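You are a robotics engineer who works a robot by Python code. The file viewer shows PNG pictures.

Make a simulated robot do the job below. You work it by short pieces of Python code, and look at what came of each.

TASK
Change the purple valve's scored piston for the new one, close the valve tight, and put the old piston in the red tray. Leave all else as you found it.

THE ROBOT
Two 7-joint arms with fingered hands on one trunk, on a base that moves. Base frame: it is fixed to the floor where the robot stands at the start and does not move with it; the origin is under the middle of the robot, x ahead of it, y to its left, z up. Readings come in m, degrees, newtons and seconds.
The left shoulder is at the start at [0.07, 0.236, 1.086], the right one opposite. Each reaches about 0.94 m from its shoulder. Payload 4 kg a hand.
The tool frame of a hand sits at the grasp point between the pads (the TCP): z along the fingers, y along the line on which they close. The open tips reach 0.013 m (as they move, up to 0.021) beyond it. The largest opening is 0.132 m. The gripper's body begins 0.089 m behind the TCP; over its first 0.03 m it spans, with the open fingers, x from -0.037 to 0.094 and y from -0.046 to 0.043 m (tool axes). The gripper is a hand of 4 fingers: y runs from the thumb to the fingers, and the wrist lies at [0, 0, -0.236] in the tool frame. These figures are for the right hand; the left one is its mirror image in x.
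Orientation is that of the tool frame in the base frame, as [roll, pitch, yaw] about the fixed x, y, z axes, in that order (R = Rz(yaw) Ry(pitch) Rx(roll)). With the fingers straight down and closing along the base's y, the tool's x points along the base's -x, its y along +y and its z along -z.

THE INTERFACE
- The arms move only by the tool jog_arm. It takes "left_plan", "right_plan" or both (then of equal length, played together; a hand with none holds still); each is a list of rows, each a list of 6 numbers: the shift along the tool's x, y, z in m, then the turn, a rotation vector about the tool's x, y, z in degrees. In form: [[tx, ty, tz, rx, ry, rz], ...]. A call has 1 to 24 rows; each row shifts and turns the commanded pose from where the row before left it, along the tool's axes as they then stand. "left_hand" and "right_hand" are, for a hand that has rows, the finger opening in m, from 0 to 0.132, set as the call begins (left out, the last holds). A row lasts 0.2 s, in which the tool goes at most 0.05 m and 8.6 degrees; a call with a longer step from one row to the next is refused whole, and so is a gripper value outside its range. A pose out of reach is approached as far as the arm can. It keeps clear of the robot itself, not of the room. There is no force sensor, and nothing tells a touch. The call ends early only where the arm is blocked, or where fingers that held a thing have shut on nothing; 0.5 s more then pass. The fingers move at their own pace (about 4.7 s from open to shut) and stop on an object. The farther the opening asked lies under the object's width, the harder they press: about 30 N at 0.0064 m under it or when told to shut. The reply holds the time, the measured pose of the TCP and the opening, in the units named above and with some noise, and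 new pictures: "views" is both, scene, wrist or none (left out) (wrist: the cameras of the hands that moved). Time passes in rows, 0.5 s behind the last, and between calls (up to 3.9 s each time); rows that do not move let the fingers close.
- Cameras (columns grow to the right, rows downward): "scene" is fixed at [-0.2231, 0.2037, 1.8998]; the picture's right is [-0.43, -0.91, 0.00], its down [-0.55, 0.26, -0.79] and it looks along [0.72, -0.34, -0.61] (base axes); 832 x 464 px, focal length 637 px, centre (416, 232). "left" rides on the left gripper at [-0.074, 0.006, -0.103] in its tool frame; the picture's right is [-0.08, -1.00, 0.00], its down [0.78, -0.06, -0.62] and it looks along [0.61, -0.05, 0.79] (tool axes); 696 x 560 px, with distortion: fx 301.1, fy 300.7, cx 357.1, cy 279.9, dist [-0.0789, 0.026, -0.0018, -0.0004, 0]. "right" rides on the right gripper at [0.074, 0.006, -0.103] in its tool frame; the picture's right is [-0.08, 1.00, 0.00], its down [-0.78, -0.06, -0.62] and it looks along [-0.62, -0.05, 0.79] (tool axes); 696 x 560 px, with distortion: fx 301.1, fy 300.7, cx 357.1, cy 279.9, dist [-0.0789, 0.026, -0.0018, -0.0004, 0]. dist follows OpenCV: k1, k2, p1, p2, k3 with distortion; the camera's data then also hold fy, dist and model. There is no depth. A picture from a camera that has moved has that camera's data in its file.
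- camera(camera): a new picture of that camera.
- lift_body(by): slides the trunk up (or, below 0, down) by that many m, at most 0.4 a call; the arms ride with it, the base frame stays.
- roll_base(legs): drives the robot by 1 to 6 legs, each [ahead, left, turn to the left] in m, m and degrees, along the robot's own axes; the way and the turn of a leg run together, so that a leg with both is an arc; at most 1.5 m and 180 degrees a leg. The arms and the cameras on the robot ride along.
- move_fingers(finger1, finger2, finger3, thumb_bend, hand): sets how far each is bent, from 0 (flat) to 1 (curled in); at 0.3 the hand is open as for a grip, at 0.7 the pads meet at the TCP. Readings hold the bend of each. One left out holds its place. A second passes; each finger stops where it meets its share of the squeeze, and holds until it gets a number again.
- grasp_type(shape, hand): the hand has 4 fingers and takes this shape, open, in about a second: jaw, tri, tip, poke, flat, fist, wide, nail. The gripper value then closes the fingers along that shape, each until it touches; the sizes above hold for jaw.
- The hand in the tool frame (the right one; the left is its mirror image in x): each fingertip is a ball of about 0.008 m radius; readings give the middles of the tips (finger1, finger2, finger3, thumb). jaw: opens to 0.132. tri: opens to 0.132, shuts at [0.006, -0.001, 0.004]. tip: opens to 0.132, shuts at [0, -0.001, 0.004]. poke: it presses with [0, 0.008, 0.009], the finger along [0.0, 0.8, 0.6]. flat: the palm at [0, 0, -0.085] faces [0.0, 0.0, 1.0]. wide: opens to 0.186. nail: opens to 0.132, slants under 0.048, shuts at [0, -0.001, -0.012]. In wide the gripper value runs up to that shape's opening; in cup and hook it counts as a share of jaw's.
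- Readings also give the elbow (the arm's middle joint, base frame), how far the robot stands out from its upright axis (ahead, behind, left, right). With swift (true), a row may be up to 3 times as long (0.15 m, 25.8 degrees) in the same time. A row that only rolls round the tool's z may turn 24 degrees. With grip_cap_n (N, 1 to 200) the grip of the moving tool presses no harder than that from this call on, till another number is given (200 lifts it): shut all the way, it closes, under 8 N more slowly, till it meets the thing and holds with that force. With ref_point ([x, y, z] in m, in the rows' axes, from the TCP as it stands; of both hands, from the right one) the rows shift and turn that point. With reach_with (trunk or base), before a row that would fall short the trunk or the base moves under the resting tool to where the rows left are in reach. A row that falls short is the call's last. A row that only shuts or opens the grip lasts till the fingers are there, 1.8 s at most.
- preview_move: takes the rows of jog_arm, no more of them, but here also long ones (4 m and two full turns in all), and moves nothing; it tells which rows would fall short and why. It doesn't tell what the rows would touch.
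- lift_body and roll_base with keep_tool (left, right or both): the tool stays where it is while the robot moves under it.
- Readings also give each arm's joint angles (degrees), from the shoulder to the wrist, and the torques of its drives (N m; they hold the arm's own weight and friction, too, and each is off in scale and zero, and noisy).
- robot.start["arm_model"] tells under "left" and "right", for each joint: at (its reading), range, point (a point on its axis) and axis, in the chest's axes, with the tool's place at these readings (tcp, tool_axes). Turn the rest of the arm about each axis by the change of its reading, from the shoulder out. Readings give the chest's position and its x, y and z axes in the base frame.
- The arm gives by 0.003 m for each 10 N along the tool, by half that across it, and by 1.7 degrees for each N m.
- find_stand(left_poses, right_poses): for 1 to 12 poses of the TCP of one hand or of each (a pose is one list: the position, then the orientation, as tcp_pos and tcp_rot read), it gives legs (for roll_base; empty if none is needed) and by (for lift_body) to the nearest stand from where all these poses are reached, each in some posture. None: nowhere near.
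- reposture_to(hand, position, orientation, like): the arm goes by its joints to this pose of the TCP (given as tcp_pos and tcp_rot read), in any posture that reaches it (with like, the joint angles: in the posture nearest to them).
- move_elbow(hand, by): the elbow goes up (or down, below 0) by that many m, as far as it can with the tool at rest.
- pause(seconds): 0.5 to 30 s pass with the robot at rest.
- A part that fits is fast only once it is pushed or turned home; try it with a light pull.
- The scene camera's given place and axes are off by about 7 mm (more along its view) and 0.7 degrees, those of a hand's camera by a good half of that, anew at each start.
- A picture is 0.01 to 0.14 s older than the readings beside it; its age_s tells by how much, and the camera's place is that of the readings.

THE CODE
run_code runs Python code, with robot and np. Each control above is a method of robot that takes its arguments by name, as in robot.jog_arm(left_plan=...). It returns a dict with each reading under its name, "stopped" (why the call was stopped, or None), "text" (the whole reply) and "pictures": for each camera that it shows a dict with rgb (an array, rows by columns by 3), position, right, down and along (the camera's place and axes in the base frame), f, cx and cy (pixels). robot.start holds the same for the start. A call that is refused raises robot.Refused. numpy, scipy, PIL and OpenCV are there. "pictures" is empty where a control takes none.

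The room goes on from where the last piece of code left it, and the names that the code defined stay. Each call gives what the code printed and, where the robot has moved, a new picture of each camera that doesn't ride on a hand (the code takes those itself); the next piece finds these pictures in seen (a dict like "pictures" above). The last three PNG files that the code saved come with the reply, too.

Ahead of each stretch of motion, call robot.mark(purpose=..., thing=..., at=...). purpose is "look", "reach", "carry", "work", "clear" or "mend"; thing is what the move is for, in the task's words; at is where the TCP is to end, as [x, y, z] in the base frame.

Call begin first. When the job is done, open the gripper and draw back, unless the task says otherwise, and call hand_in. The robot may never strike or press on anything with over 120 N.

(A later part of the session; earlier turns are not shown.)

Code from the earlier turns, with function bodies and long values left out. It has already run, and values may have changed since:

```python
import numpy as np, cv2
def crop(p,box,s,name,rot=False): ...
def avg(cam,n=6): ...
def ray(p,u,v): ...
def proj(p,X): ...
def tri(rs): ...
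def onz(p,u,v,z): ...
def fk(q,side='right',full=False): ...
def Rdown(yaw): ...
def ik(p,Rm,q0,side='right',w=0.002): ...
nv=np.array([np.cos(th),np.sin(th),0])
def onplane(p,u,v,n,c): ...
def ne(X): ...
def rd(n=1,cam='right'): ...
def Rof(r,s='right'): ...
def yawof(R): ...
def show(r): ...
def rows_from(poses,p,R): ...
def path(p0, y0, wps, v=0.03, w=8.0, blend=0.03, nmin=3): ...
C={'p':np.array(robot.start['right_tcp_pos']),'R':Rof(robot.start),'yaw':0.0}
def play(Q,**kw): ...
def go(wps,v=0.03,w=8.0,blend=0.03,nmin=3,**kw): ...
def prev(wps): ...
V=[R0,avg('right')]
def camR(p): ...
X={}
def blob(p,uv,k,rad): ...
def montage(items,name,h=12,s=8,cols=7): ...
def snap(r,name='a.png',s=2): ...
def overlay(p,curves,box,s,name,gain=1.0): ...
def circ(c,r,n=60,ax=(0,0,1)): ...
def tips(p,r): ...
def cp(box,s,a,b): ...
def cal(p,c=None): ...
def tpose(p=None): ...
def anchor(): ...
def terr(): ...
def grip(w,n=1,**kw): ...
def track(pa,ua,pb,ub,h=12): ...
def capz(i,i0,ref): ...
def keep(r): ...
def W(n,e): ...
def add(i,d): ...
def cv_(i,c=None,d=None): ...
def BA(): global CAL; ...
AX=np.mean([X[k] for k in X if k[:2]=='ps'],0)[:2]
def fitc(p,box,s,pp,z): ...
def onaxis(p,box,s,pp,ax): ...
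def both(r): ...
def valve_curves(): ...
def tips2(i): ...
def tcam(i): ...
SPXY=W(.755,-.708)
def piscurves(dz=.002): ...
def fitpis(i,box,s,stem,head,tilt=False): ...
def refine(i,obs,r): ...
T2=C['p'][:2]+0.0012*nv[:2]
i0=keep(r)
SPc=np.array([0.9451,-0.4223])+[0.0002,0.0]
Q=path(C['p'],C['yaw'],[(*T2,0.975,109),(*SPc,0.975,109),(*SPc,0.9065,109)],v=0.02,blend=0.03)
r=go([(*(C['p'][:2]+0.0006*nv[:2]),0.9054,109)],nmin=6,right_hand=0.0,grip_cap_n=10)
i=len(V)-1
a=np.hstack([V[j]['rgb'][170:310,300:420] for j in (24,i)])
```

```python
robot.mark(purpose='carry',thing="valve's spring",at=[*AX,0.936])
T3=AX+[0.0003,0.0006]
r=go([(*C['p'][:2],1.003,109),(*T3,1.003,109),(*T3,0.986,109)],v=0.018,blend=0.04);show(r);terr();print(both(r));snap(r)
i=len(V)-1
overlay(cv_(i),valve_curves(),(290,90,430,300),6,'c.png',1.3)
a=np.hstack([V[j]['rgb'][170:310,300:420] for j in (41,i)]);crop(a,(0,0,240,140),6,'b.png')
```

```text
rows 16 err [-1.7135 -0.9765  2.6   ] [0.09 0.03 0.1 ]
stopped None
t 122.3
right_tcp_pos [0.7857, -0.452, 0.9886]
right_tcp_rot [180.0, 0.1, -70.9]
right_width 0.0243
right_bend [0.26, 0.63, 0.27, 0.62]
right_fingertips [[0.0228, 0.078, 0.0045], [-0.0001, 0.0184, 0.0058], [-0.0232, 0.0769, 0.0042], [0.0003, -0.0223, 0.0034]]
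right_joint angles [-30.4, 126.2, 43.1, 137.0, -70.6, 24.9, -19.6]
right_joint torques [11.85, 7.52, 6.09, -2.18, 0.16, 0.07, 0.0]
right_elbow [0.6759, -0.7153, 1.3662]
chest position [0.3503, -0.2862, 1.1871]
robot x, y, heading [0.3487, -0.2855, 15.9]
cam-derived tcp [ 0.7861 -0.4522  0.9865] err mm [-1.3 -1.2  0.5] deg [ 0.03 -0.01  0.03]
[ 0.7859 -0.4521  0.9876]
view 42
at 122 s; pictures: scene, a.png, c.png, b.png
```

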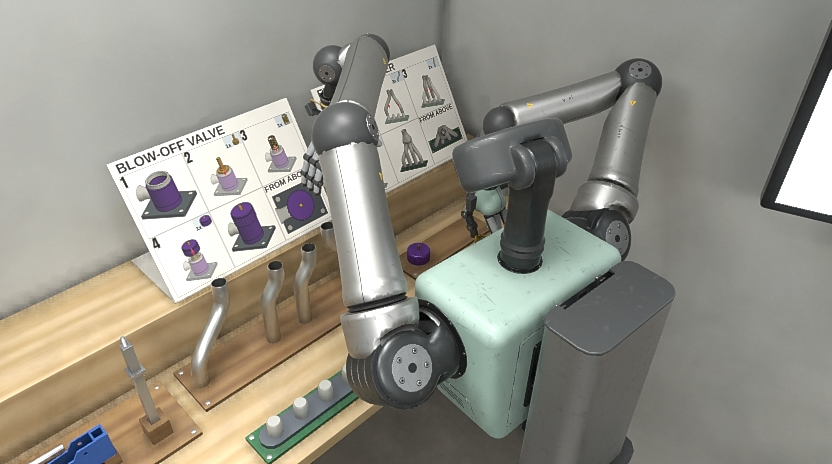

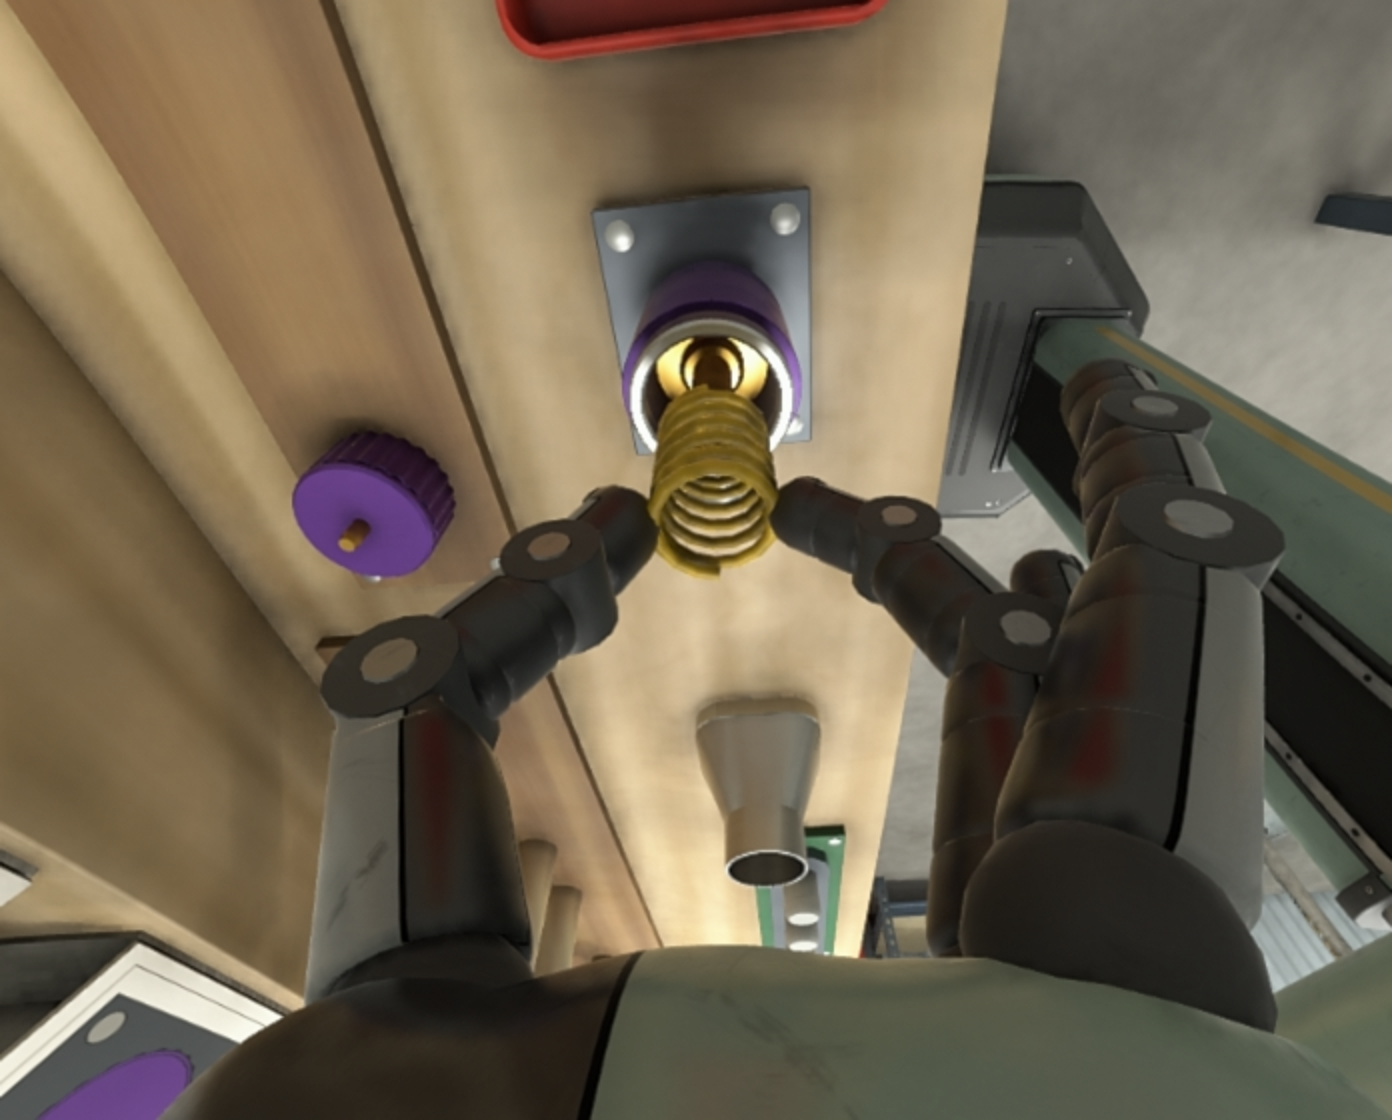

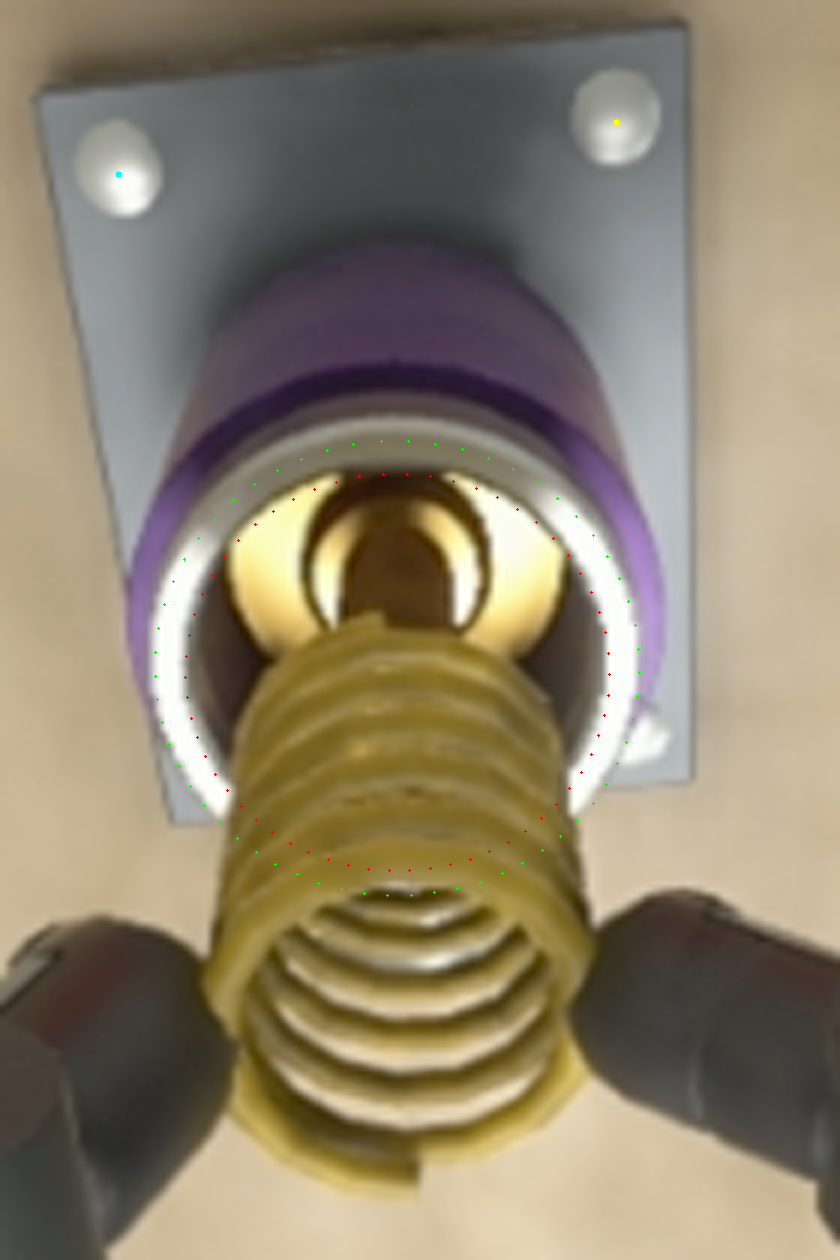

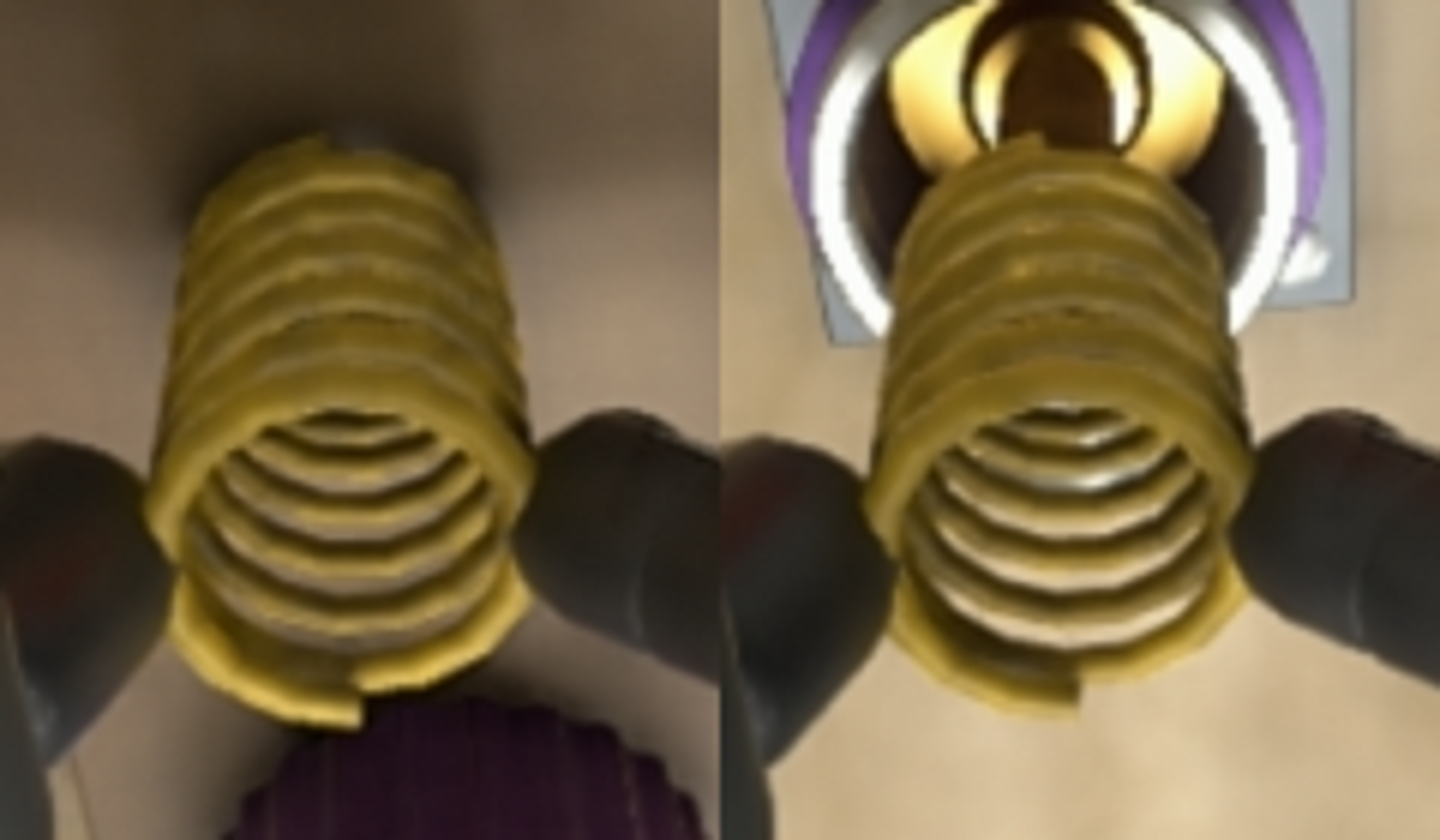

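```python
t,R=refine(42,{'ps_fr':cp((290,90),6,119,169),'ps_nr':cp((290,90),6,616,117)},r);print(t,ne(t-np.r_[AX,0])*1000)
d=np.r_[AX,0]-(t+R@np.array([0.0,-0.0004,0.048]));print(d)
T4=C['p'][:2]+d[:2]
Q=np.vstack([path(C['p'],C['yaw'],[(*T4,0.98,109),(*T4,0.943,109)],v=0.008,blend=0.003),[(*T4,z,109) for z in (0.940,0.9375,0.9355)]])
r=play(Q);show(r);print(both(r));snap(r)
i=len(V)-1
a=np.hstack([V[j]['rgb'][170:310,290:430] for j in (23,i)]);crop(a,(0,0,280,140),6,'b.png')
```

```text
[ 0.7859 -0.4519  0.9875] [ -1.1997   0.1358 987.5403]
[ 0.0008  0.0001 -0.9395]
stopped None
t 124.6
right_tcp_pos [0.7873, -0.4514, 0.9365]
right_tcp_rot [180.0, 0.1, -70.9]
right_width 0.0243
right_bend [0.26, 0.63, 0.27, 0.62]
right_fingertips [[0.0228, 0.078, 0.0045], [-0.0001, 0.0184, 0.0058], [-0.0232, 0.0769, 0.0042], [0.0003, -0.0223, 0.0034]]
right_joint angles [-37.3, 126.8, 39.6, 137.2, -66.0, 16.1, -19.2]
right_joint torques [11.83, 7.49, 5.71, -1.53, 0.17, -0.13, 0.01]
right_elbow [0.6983, -0.7051, 1.3508]
chest position [0.3501, -0.2861, 1.1872]
robot x, y, heading [0.3487, -0.2855, 15.9]
[ 0.7874 -0.4512  0.9366]
view 43
at 125 s; pictures: scene, a.png, b.png
```

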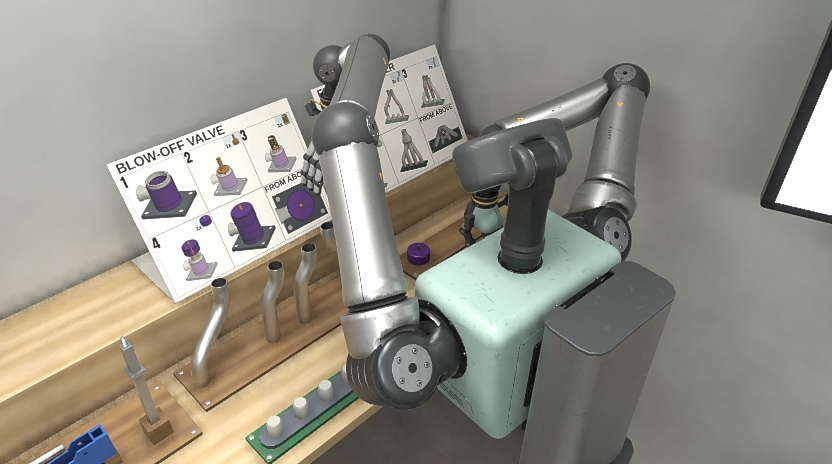

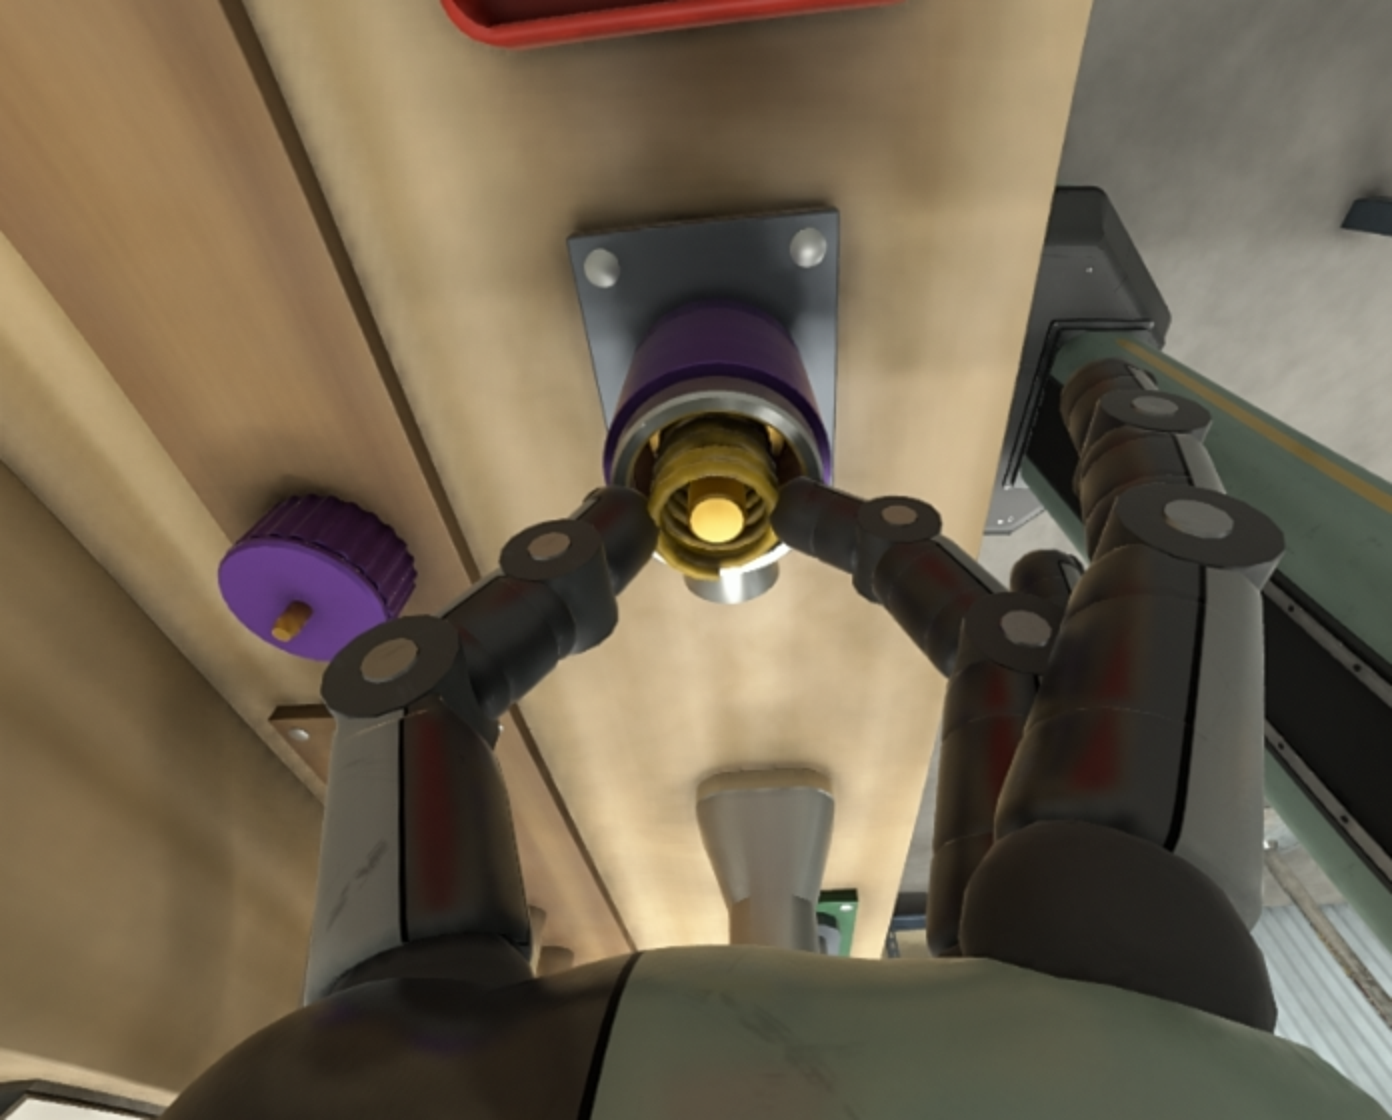

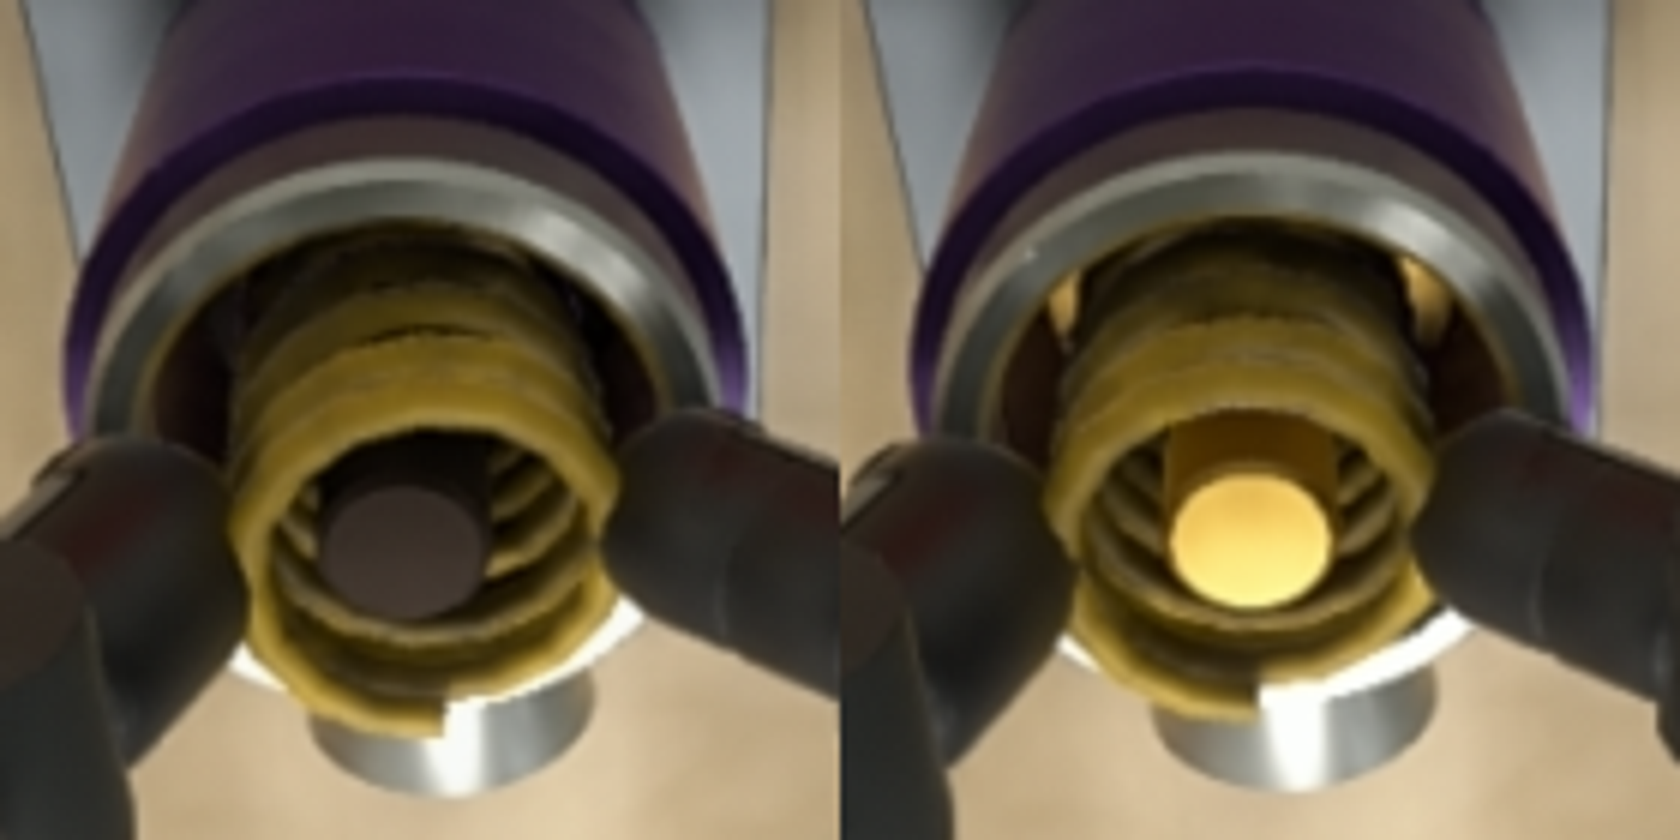

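```python
robot.mark(purpose='clear',thing="valve's spring",at=[*AX,0.96])
r=grip(0.042);i0=keep(r)
assert r['right_width']>0.037
CAPc=np.array([0.9121,-0.3515])
robot.mark(purpose='reach',thing="purple valve's cap",at=[*CAPc,0.880])
r=go([(*T4,0.972,109),(*(CAPc*.7+AX*.3),0.965,109),(*CAPc,0.935,109)],v=0.022,blend=0.03,right_hand=0.132)
r=robot.grasp_type(shape='jaw',hand='right');show(r);terr();print(both(r));snap(r)
a=np.hstack([V[j]['rgb'][170:310,290:430] for j in (22,i0)]);crop(a,(0,0,280,140),6,'b.png')
i=len(V)-1
overlay(cv_(i),[circ([*CAPc,.889],.029),np.r_[CAPc,.903][None],X['b_nl'][None],X['b_fl'][None]],(280,140,450,310),6,'c.png',1.3)
```

```text
rows 11 err [-1.3 -1.3  0.5] [0.09 0.03 0.1 ]
stopped None
t 129.9
right_tcp_pos [0.9104, -0.3523, 0.9355]
right_tcp_rot [180.0, 0.1, -70.9]
right_width 0.1319
right_bend [0.29, 0.29, 0.28, 0.26]
right_fingertips [[0.0231, 0.0744, 0.0051], [0.0001, 0.0733, 0.0049], [-0.0222, 0.0735, 0.0069], [-0.0001, -0.0767, 0.0032]]
right_joint angles [-53.0, 146.6, 48.3, 107.0, -62.8, 23.2, -25.2]
right_joint torques [19.09, 3.3, 6.62, -2.49, 0.08, 0.08, -0.06]
right_elbow [0.7683, -0.5841, 1.3549]
chest position [0.3513, -0.2862, 1.1858]
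robot x, y, heading [0.3487, -0.2855, 15.9]
cam-derived tcp [ 0.9101 -0.3526  0.9353] err mm [-2.  -1.1  0.3] deg [0.04 0.02 0.  ]
[ 0.9102 -0.3525  0.9354]
view 45
at 130 s; pictures: scene, a.png, b.png, c.png
```

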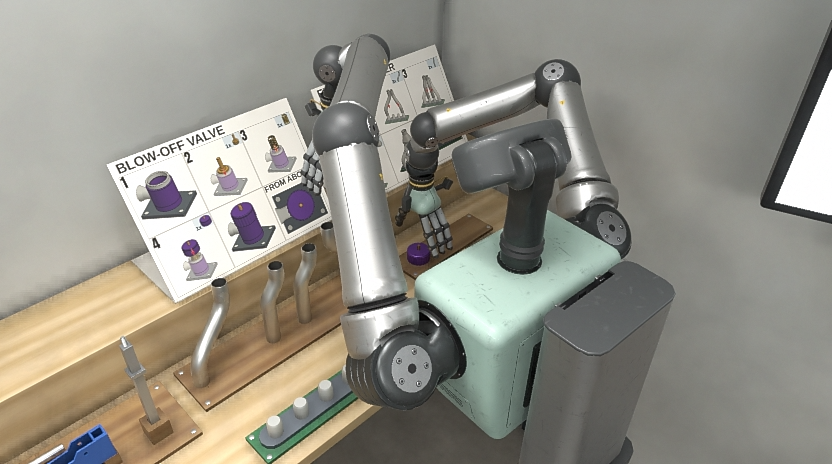

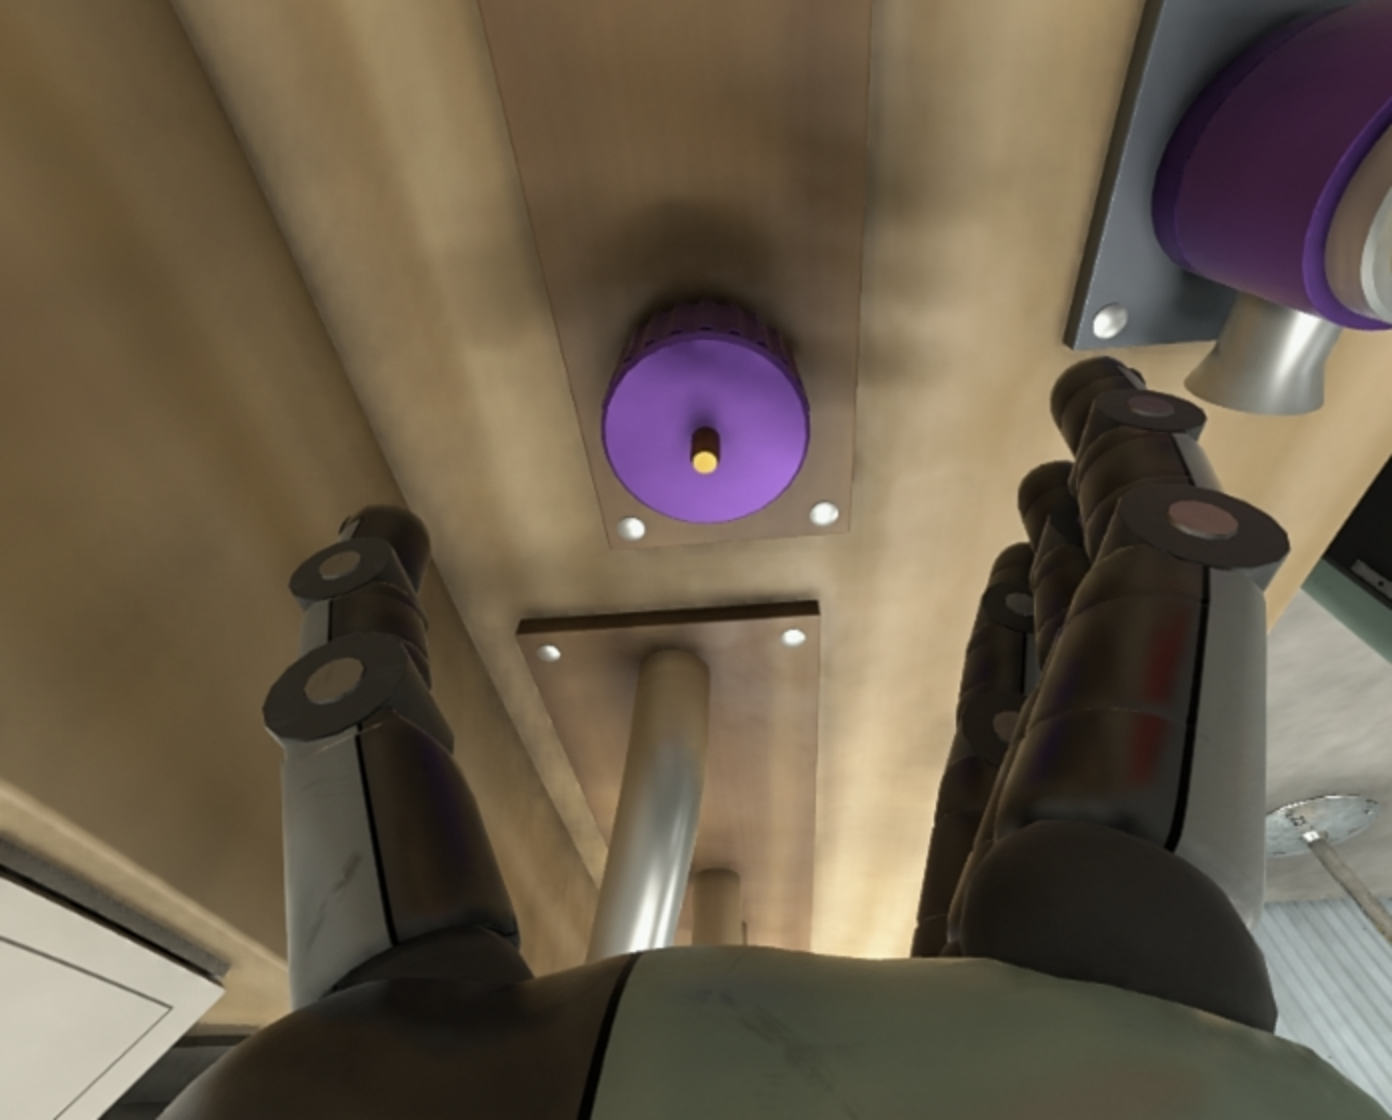

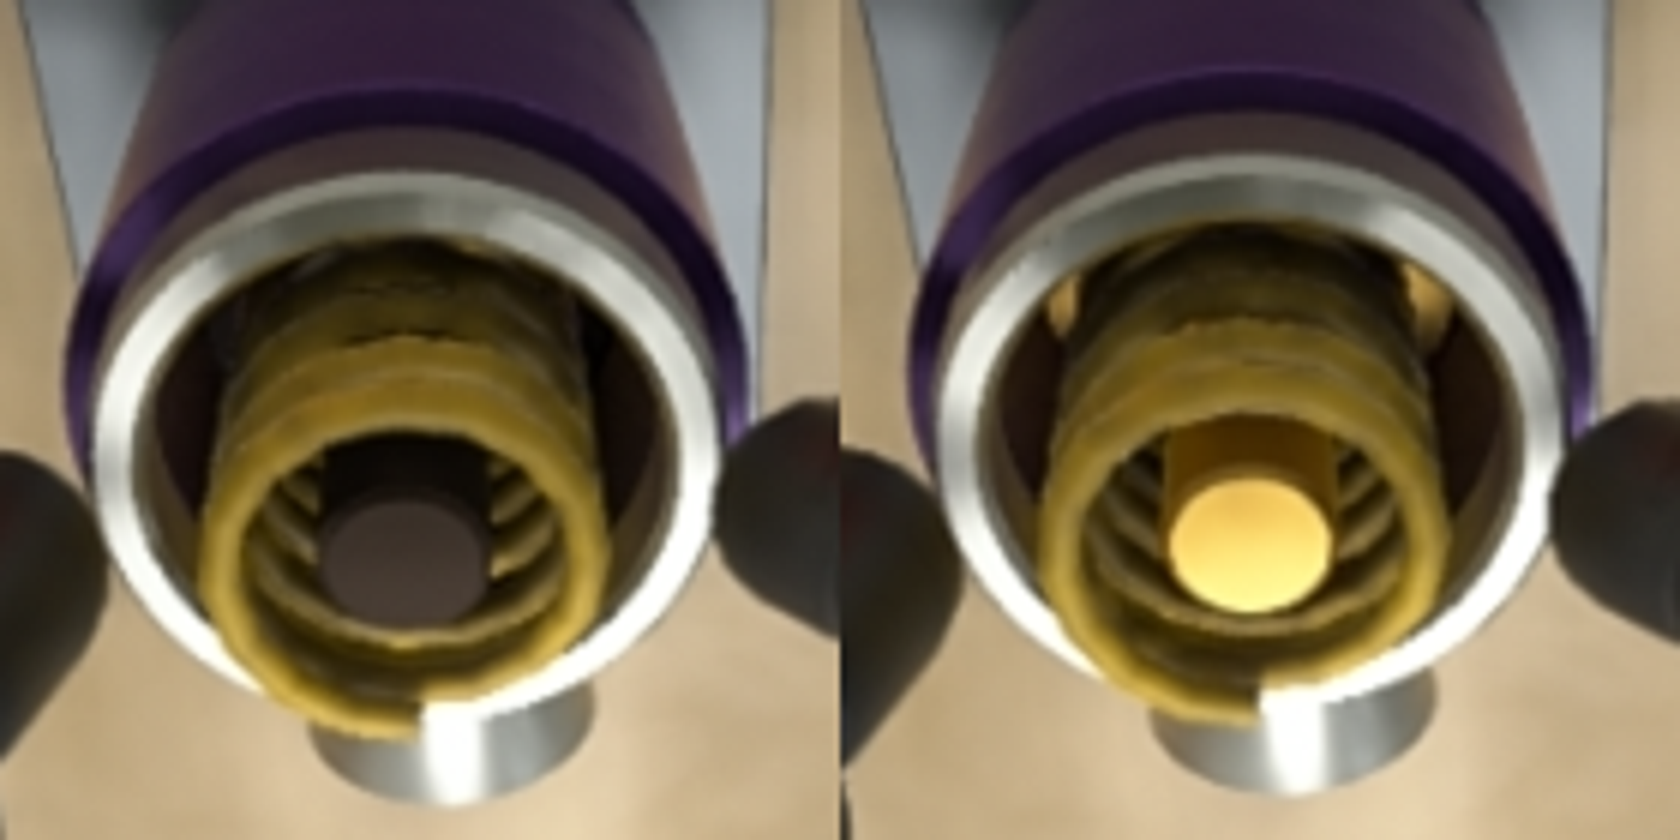

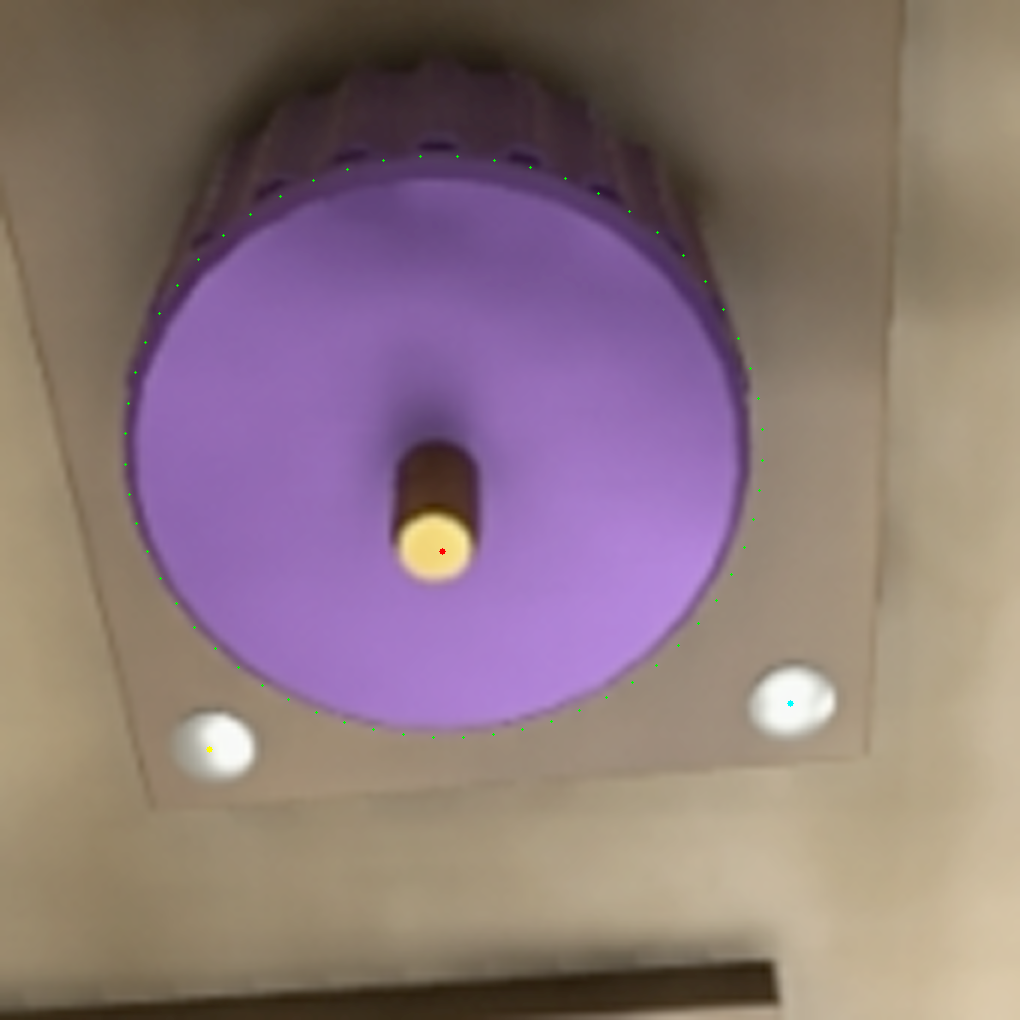

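```python
G=CAPc+0.002*nv[:2]
r=go([(*G,0.8795,109)],nmin=9,right_hand=0.074,grip_cap_n=200);print(both(r));keep(r)
r=grip(0.0);show(r);print(both(r));snap(r)
i=len(V)-1
a=np.hstack([V[j]['rgb'][170:340,275:445] for j in (18,i)]);crop(a,(0,0,340,170),5,'b.png')
```

```text
rows 9 err [-0.3906 -1.2525 -1.1   ] [0.09 0.03 0.1 ]
[ 0.9141 -0.3524  0.8795]
stopped None
t 134.6
right_tcp_pos [0.914, -0.3522, 0.878]
right_tcp_rot [180.0, 0.1, -70.9]
right_width 0.0446
right_bend [0.62, 0.55, 0.6, 0.54]
right_fingertips [[0.0228, 0.0205, 0.0047], [0.0005, 0.0333, 0.0041], [-0.0224, 0.0254, 0.0049], [0.0006, -0.0357, 0.0036]]
right_joint angles [-60.6, 146.6, 48.2, 105.4, -60.2, 16.9, -25.7]
right_joint torques [20.19, 2.19, 7.02, -1.56, 0.07, 0.06, -0.02]
right_elbow [0.7853, -0.5824, 1.3178]
chest position [0.3508, -0.285, 1.1858]
robot x, y, heading [0.3487, -0.2855, 15.9]
[ 0.9145 -0.3524  0.8791]
view 47
at 135 s; pictures: scene, a.png, b.png
```

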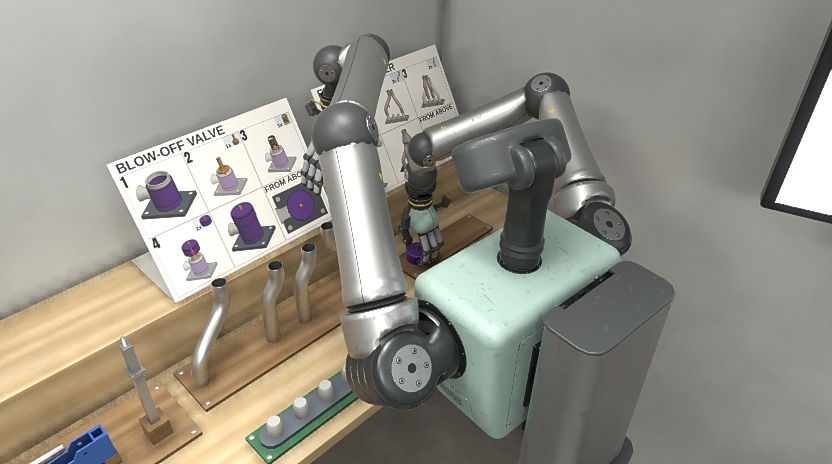

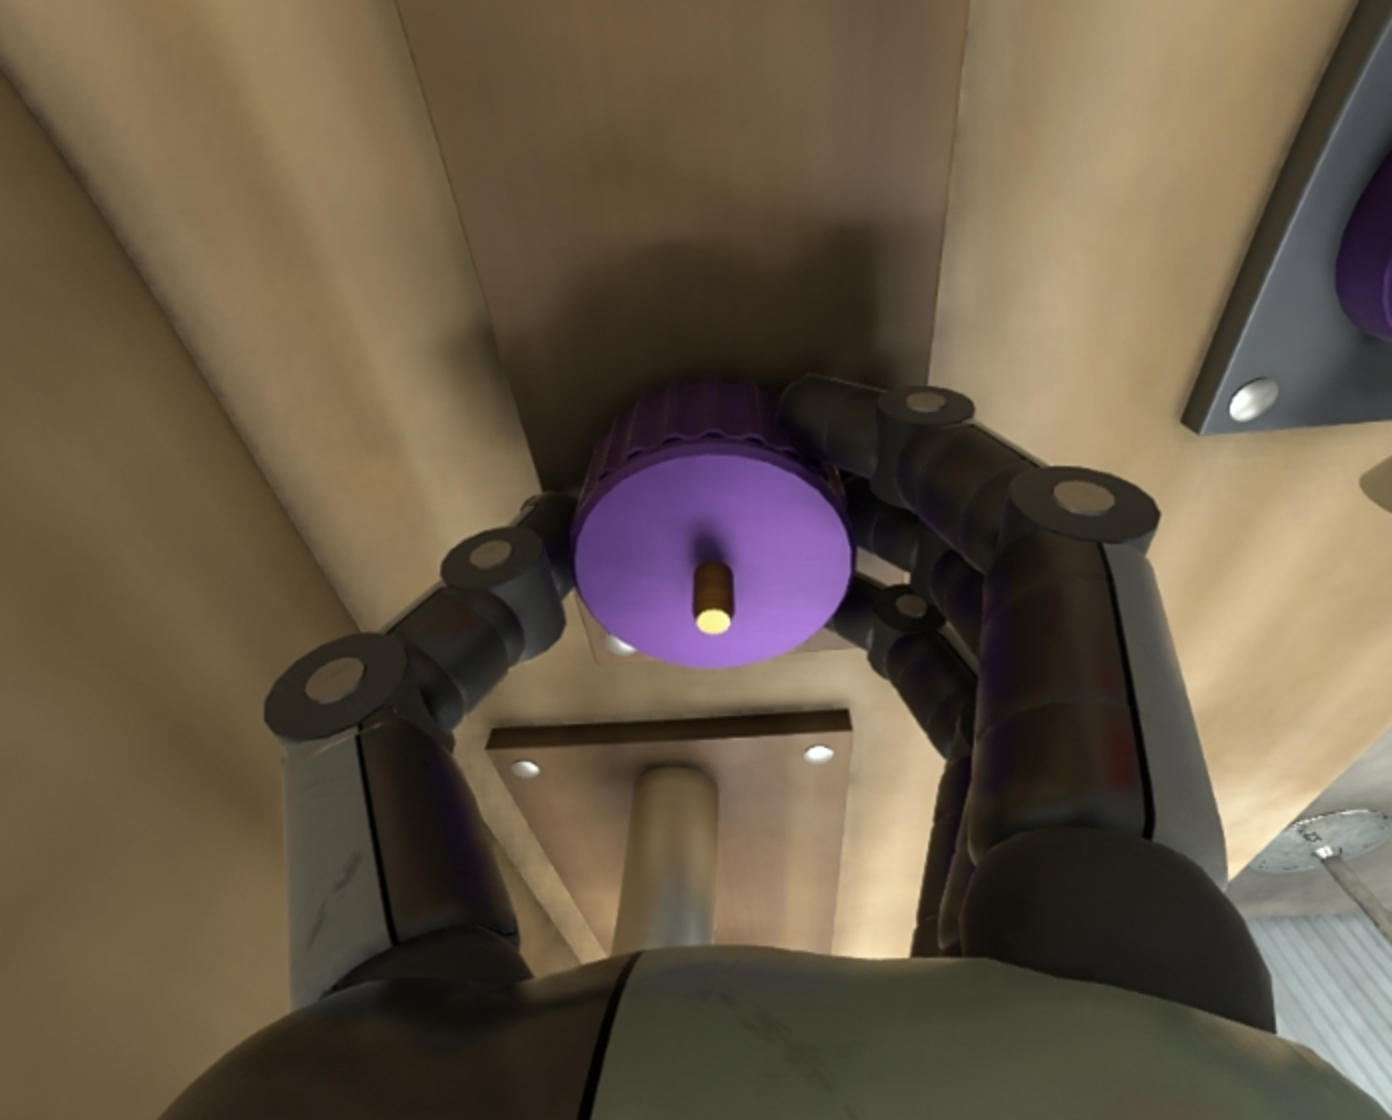

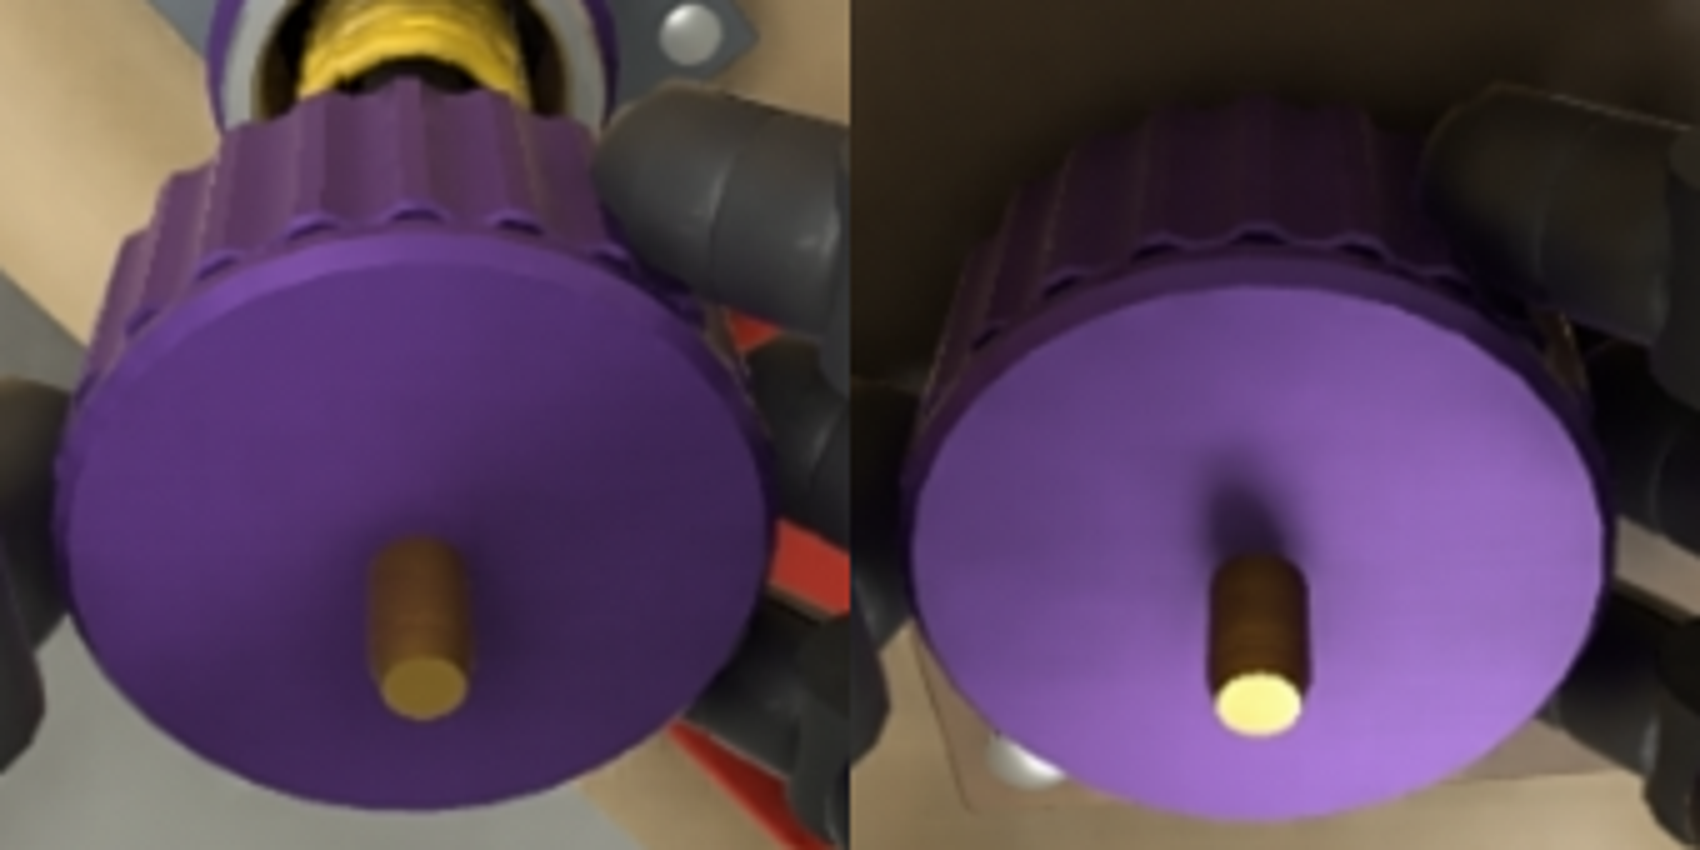

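```python
robot.mark(purpose='carry',thing="purple valve's cap",at=[*AX,0.934])
co=np.array([-0.0015,-0.0006,0])
def tcpxy(yaw,co,base):return base-(Rdown(yaw)@co)[:2]
B=AX+[0.0008,0.0008]
T5=tcpxy(255,co,B)
r=go([(*G,0.985,145),(*T5,0.985,245),(*T5,0.960,255)],v=0.02,w=8.4,blend=0.04);show(r);terr();print(both(r));snap(r)
i=len(V)-1
overlay(cv_(i),[circ([*AX,.921],.0245),circ([*AX,.912],.028),X['ps_fl'][None],X['ps_nl'][None]],(260,80,450,345),5,'b.png',1.3)
crop(V[17],(260,80,450,345),5,'c.png')
```

```text
rows 20 err [-1.4813 -1.2701  0.4   ] [ 0.17  0.26 -0.1 ]
stopped None
t 139.1
right_tcp_pos [0.7874, -0.4508, 0.9604]
right_tcp_rot [-179.7, -0.1, 74.9]
right_width 0.0441
right_bend [0.62, 0.55, 0.6, 0.54]
right_fingertips [[0.0228, 0.0205, 0.0047], [0.0005, 0.0333, 0.0041], [-0.0224, 0.0254, 0.0049], [0.0006, -0.0357, 0.0036]]
right_joint angles [-30.2, 129.3, 35.9, 137.0, -63.9, 21.4, -165.0]
right_joint torques [12.85, 7.84, 6.21, -1.93, -0.02, 0.13, 0.02]
right_elbow [0.6838, -0.7031, 1.3749]
chest position [0.35, -0.2865, 1.1868]
robot x, y, heading [0.3487, -0.2855, 15.9]
cam-derived tcp [ 0.7893 -0.4511  0.9608] err mm [ 0.5 -1.6  0.8] deg [-0.02  0.3  -0.09]
[ 0.7884 -0.451   0.9606]
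view 48
at 139 s; pictures: scene, a.png, b.png, c.png
```

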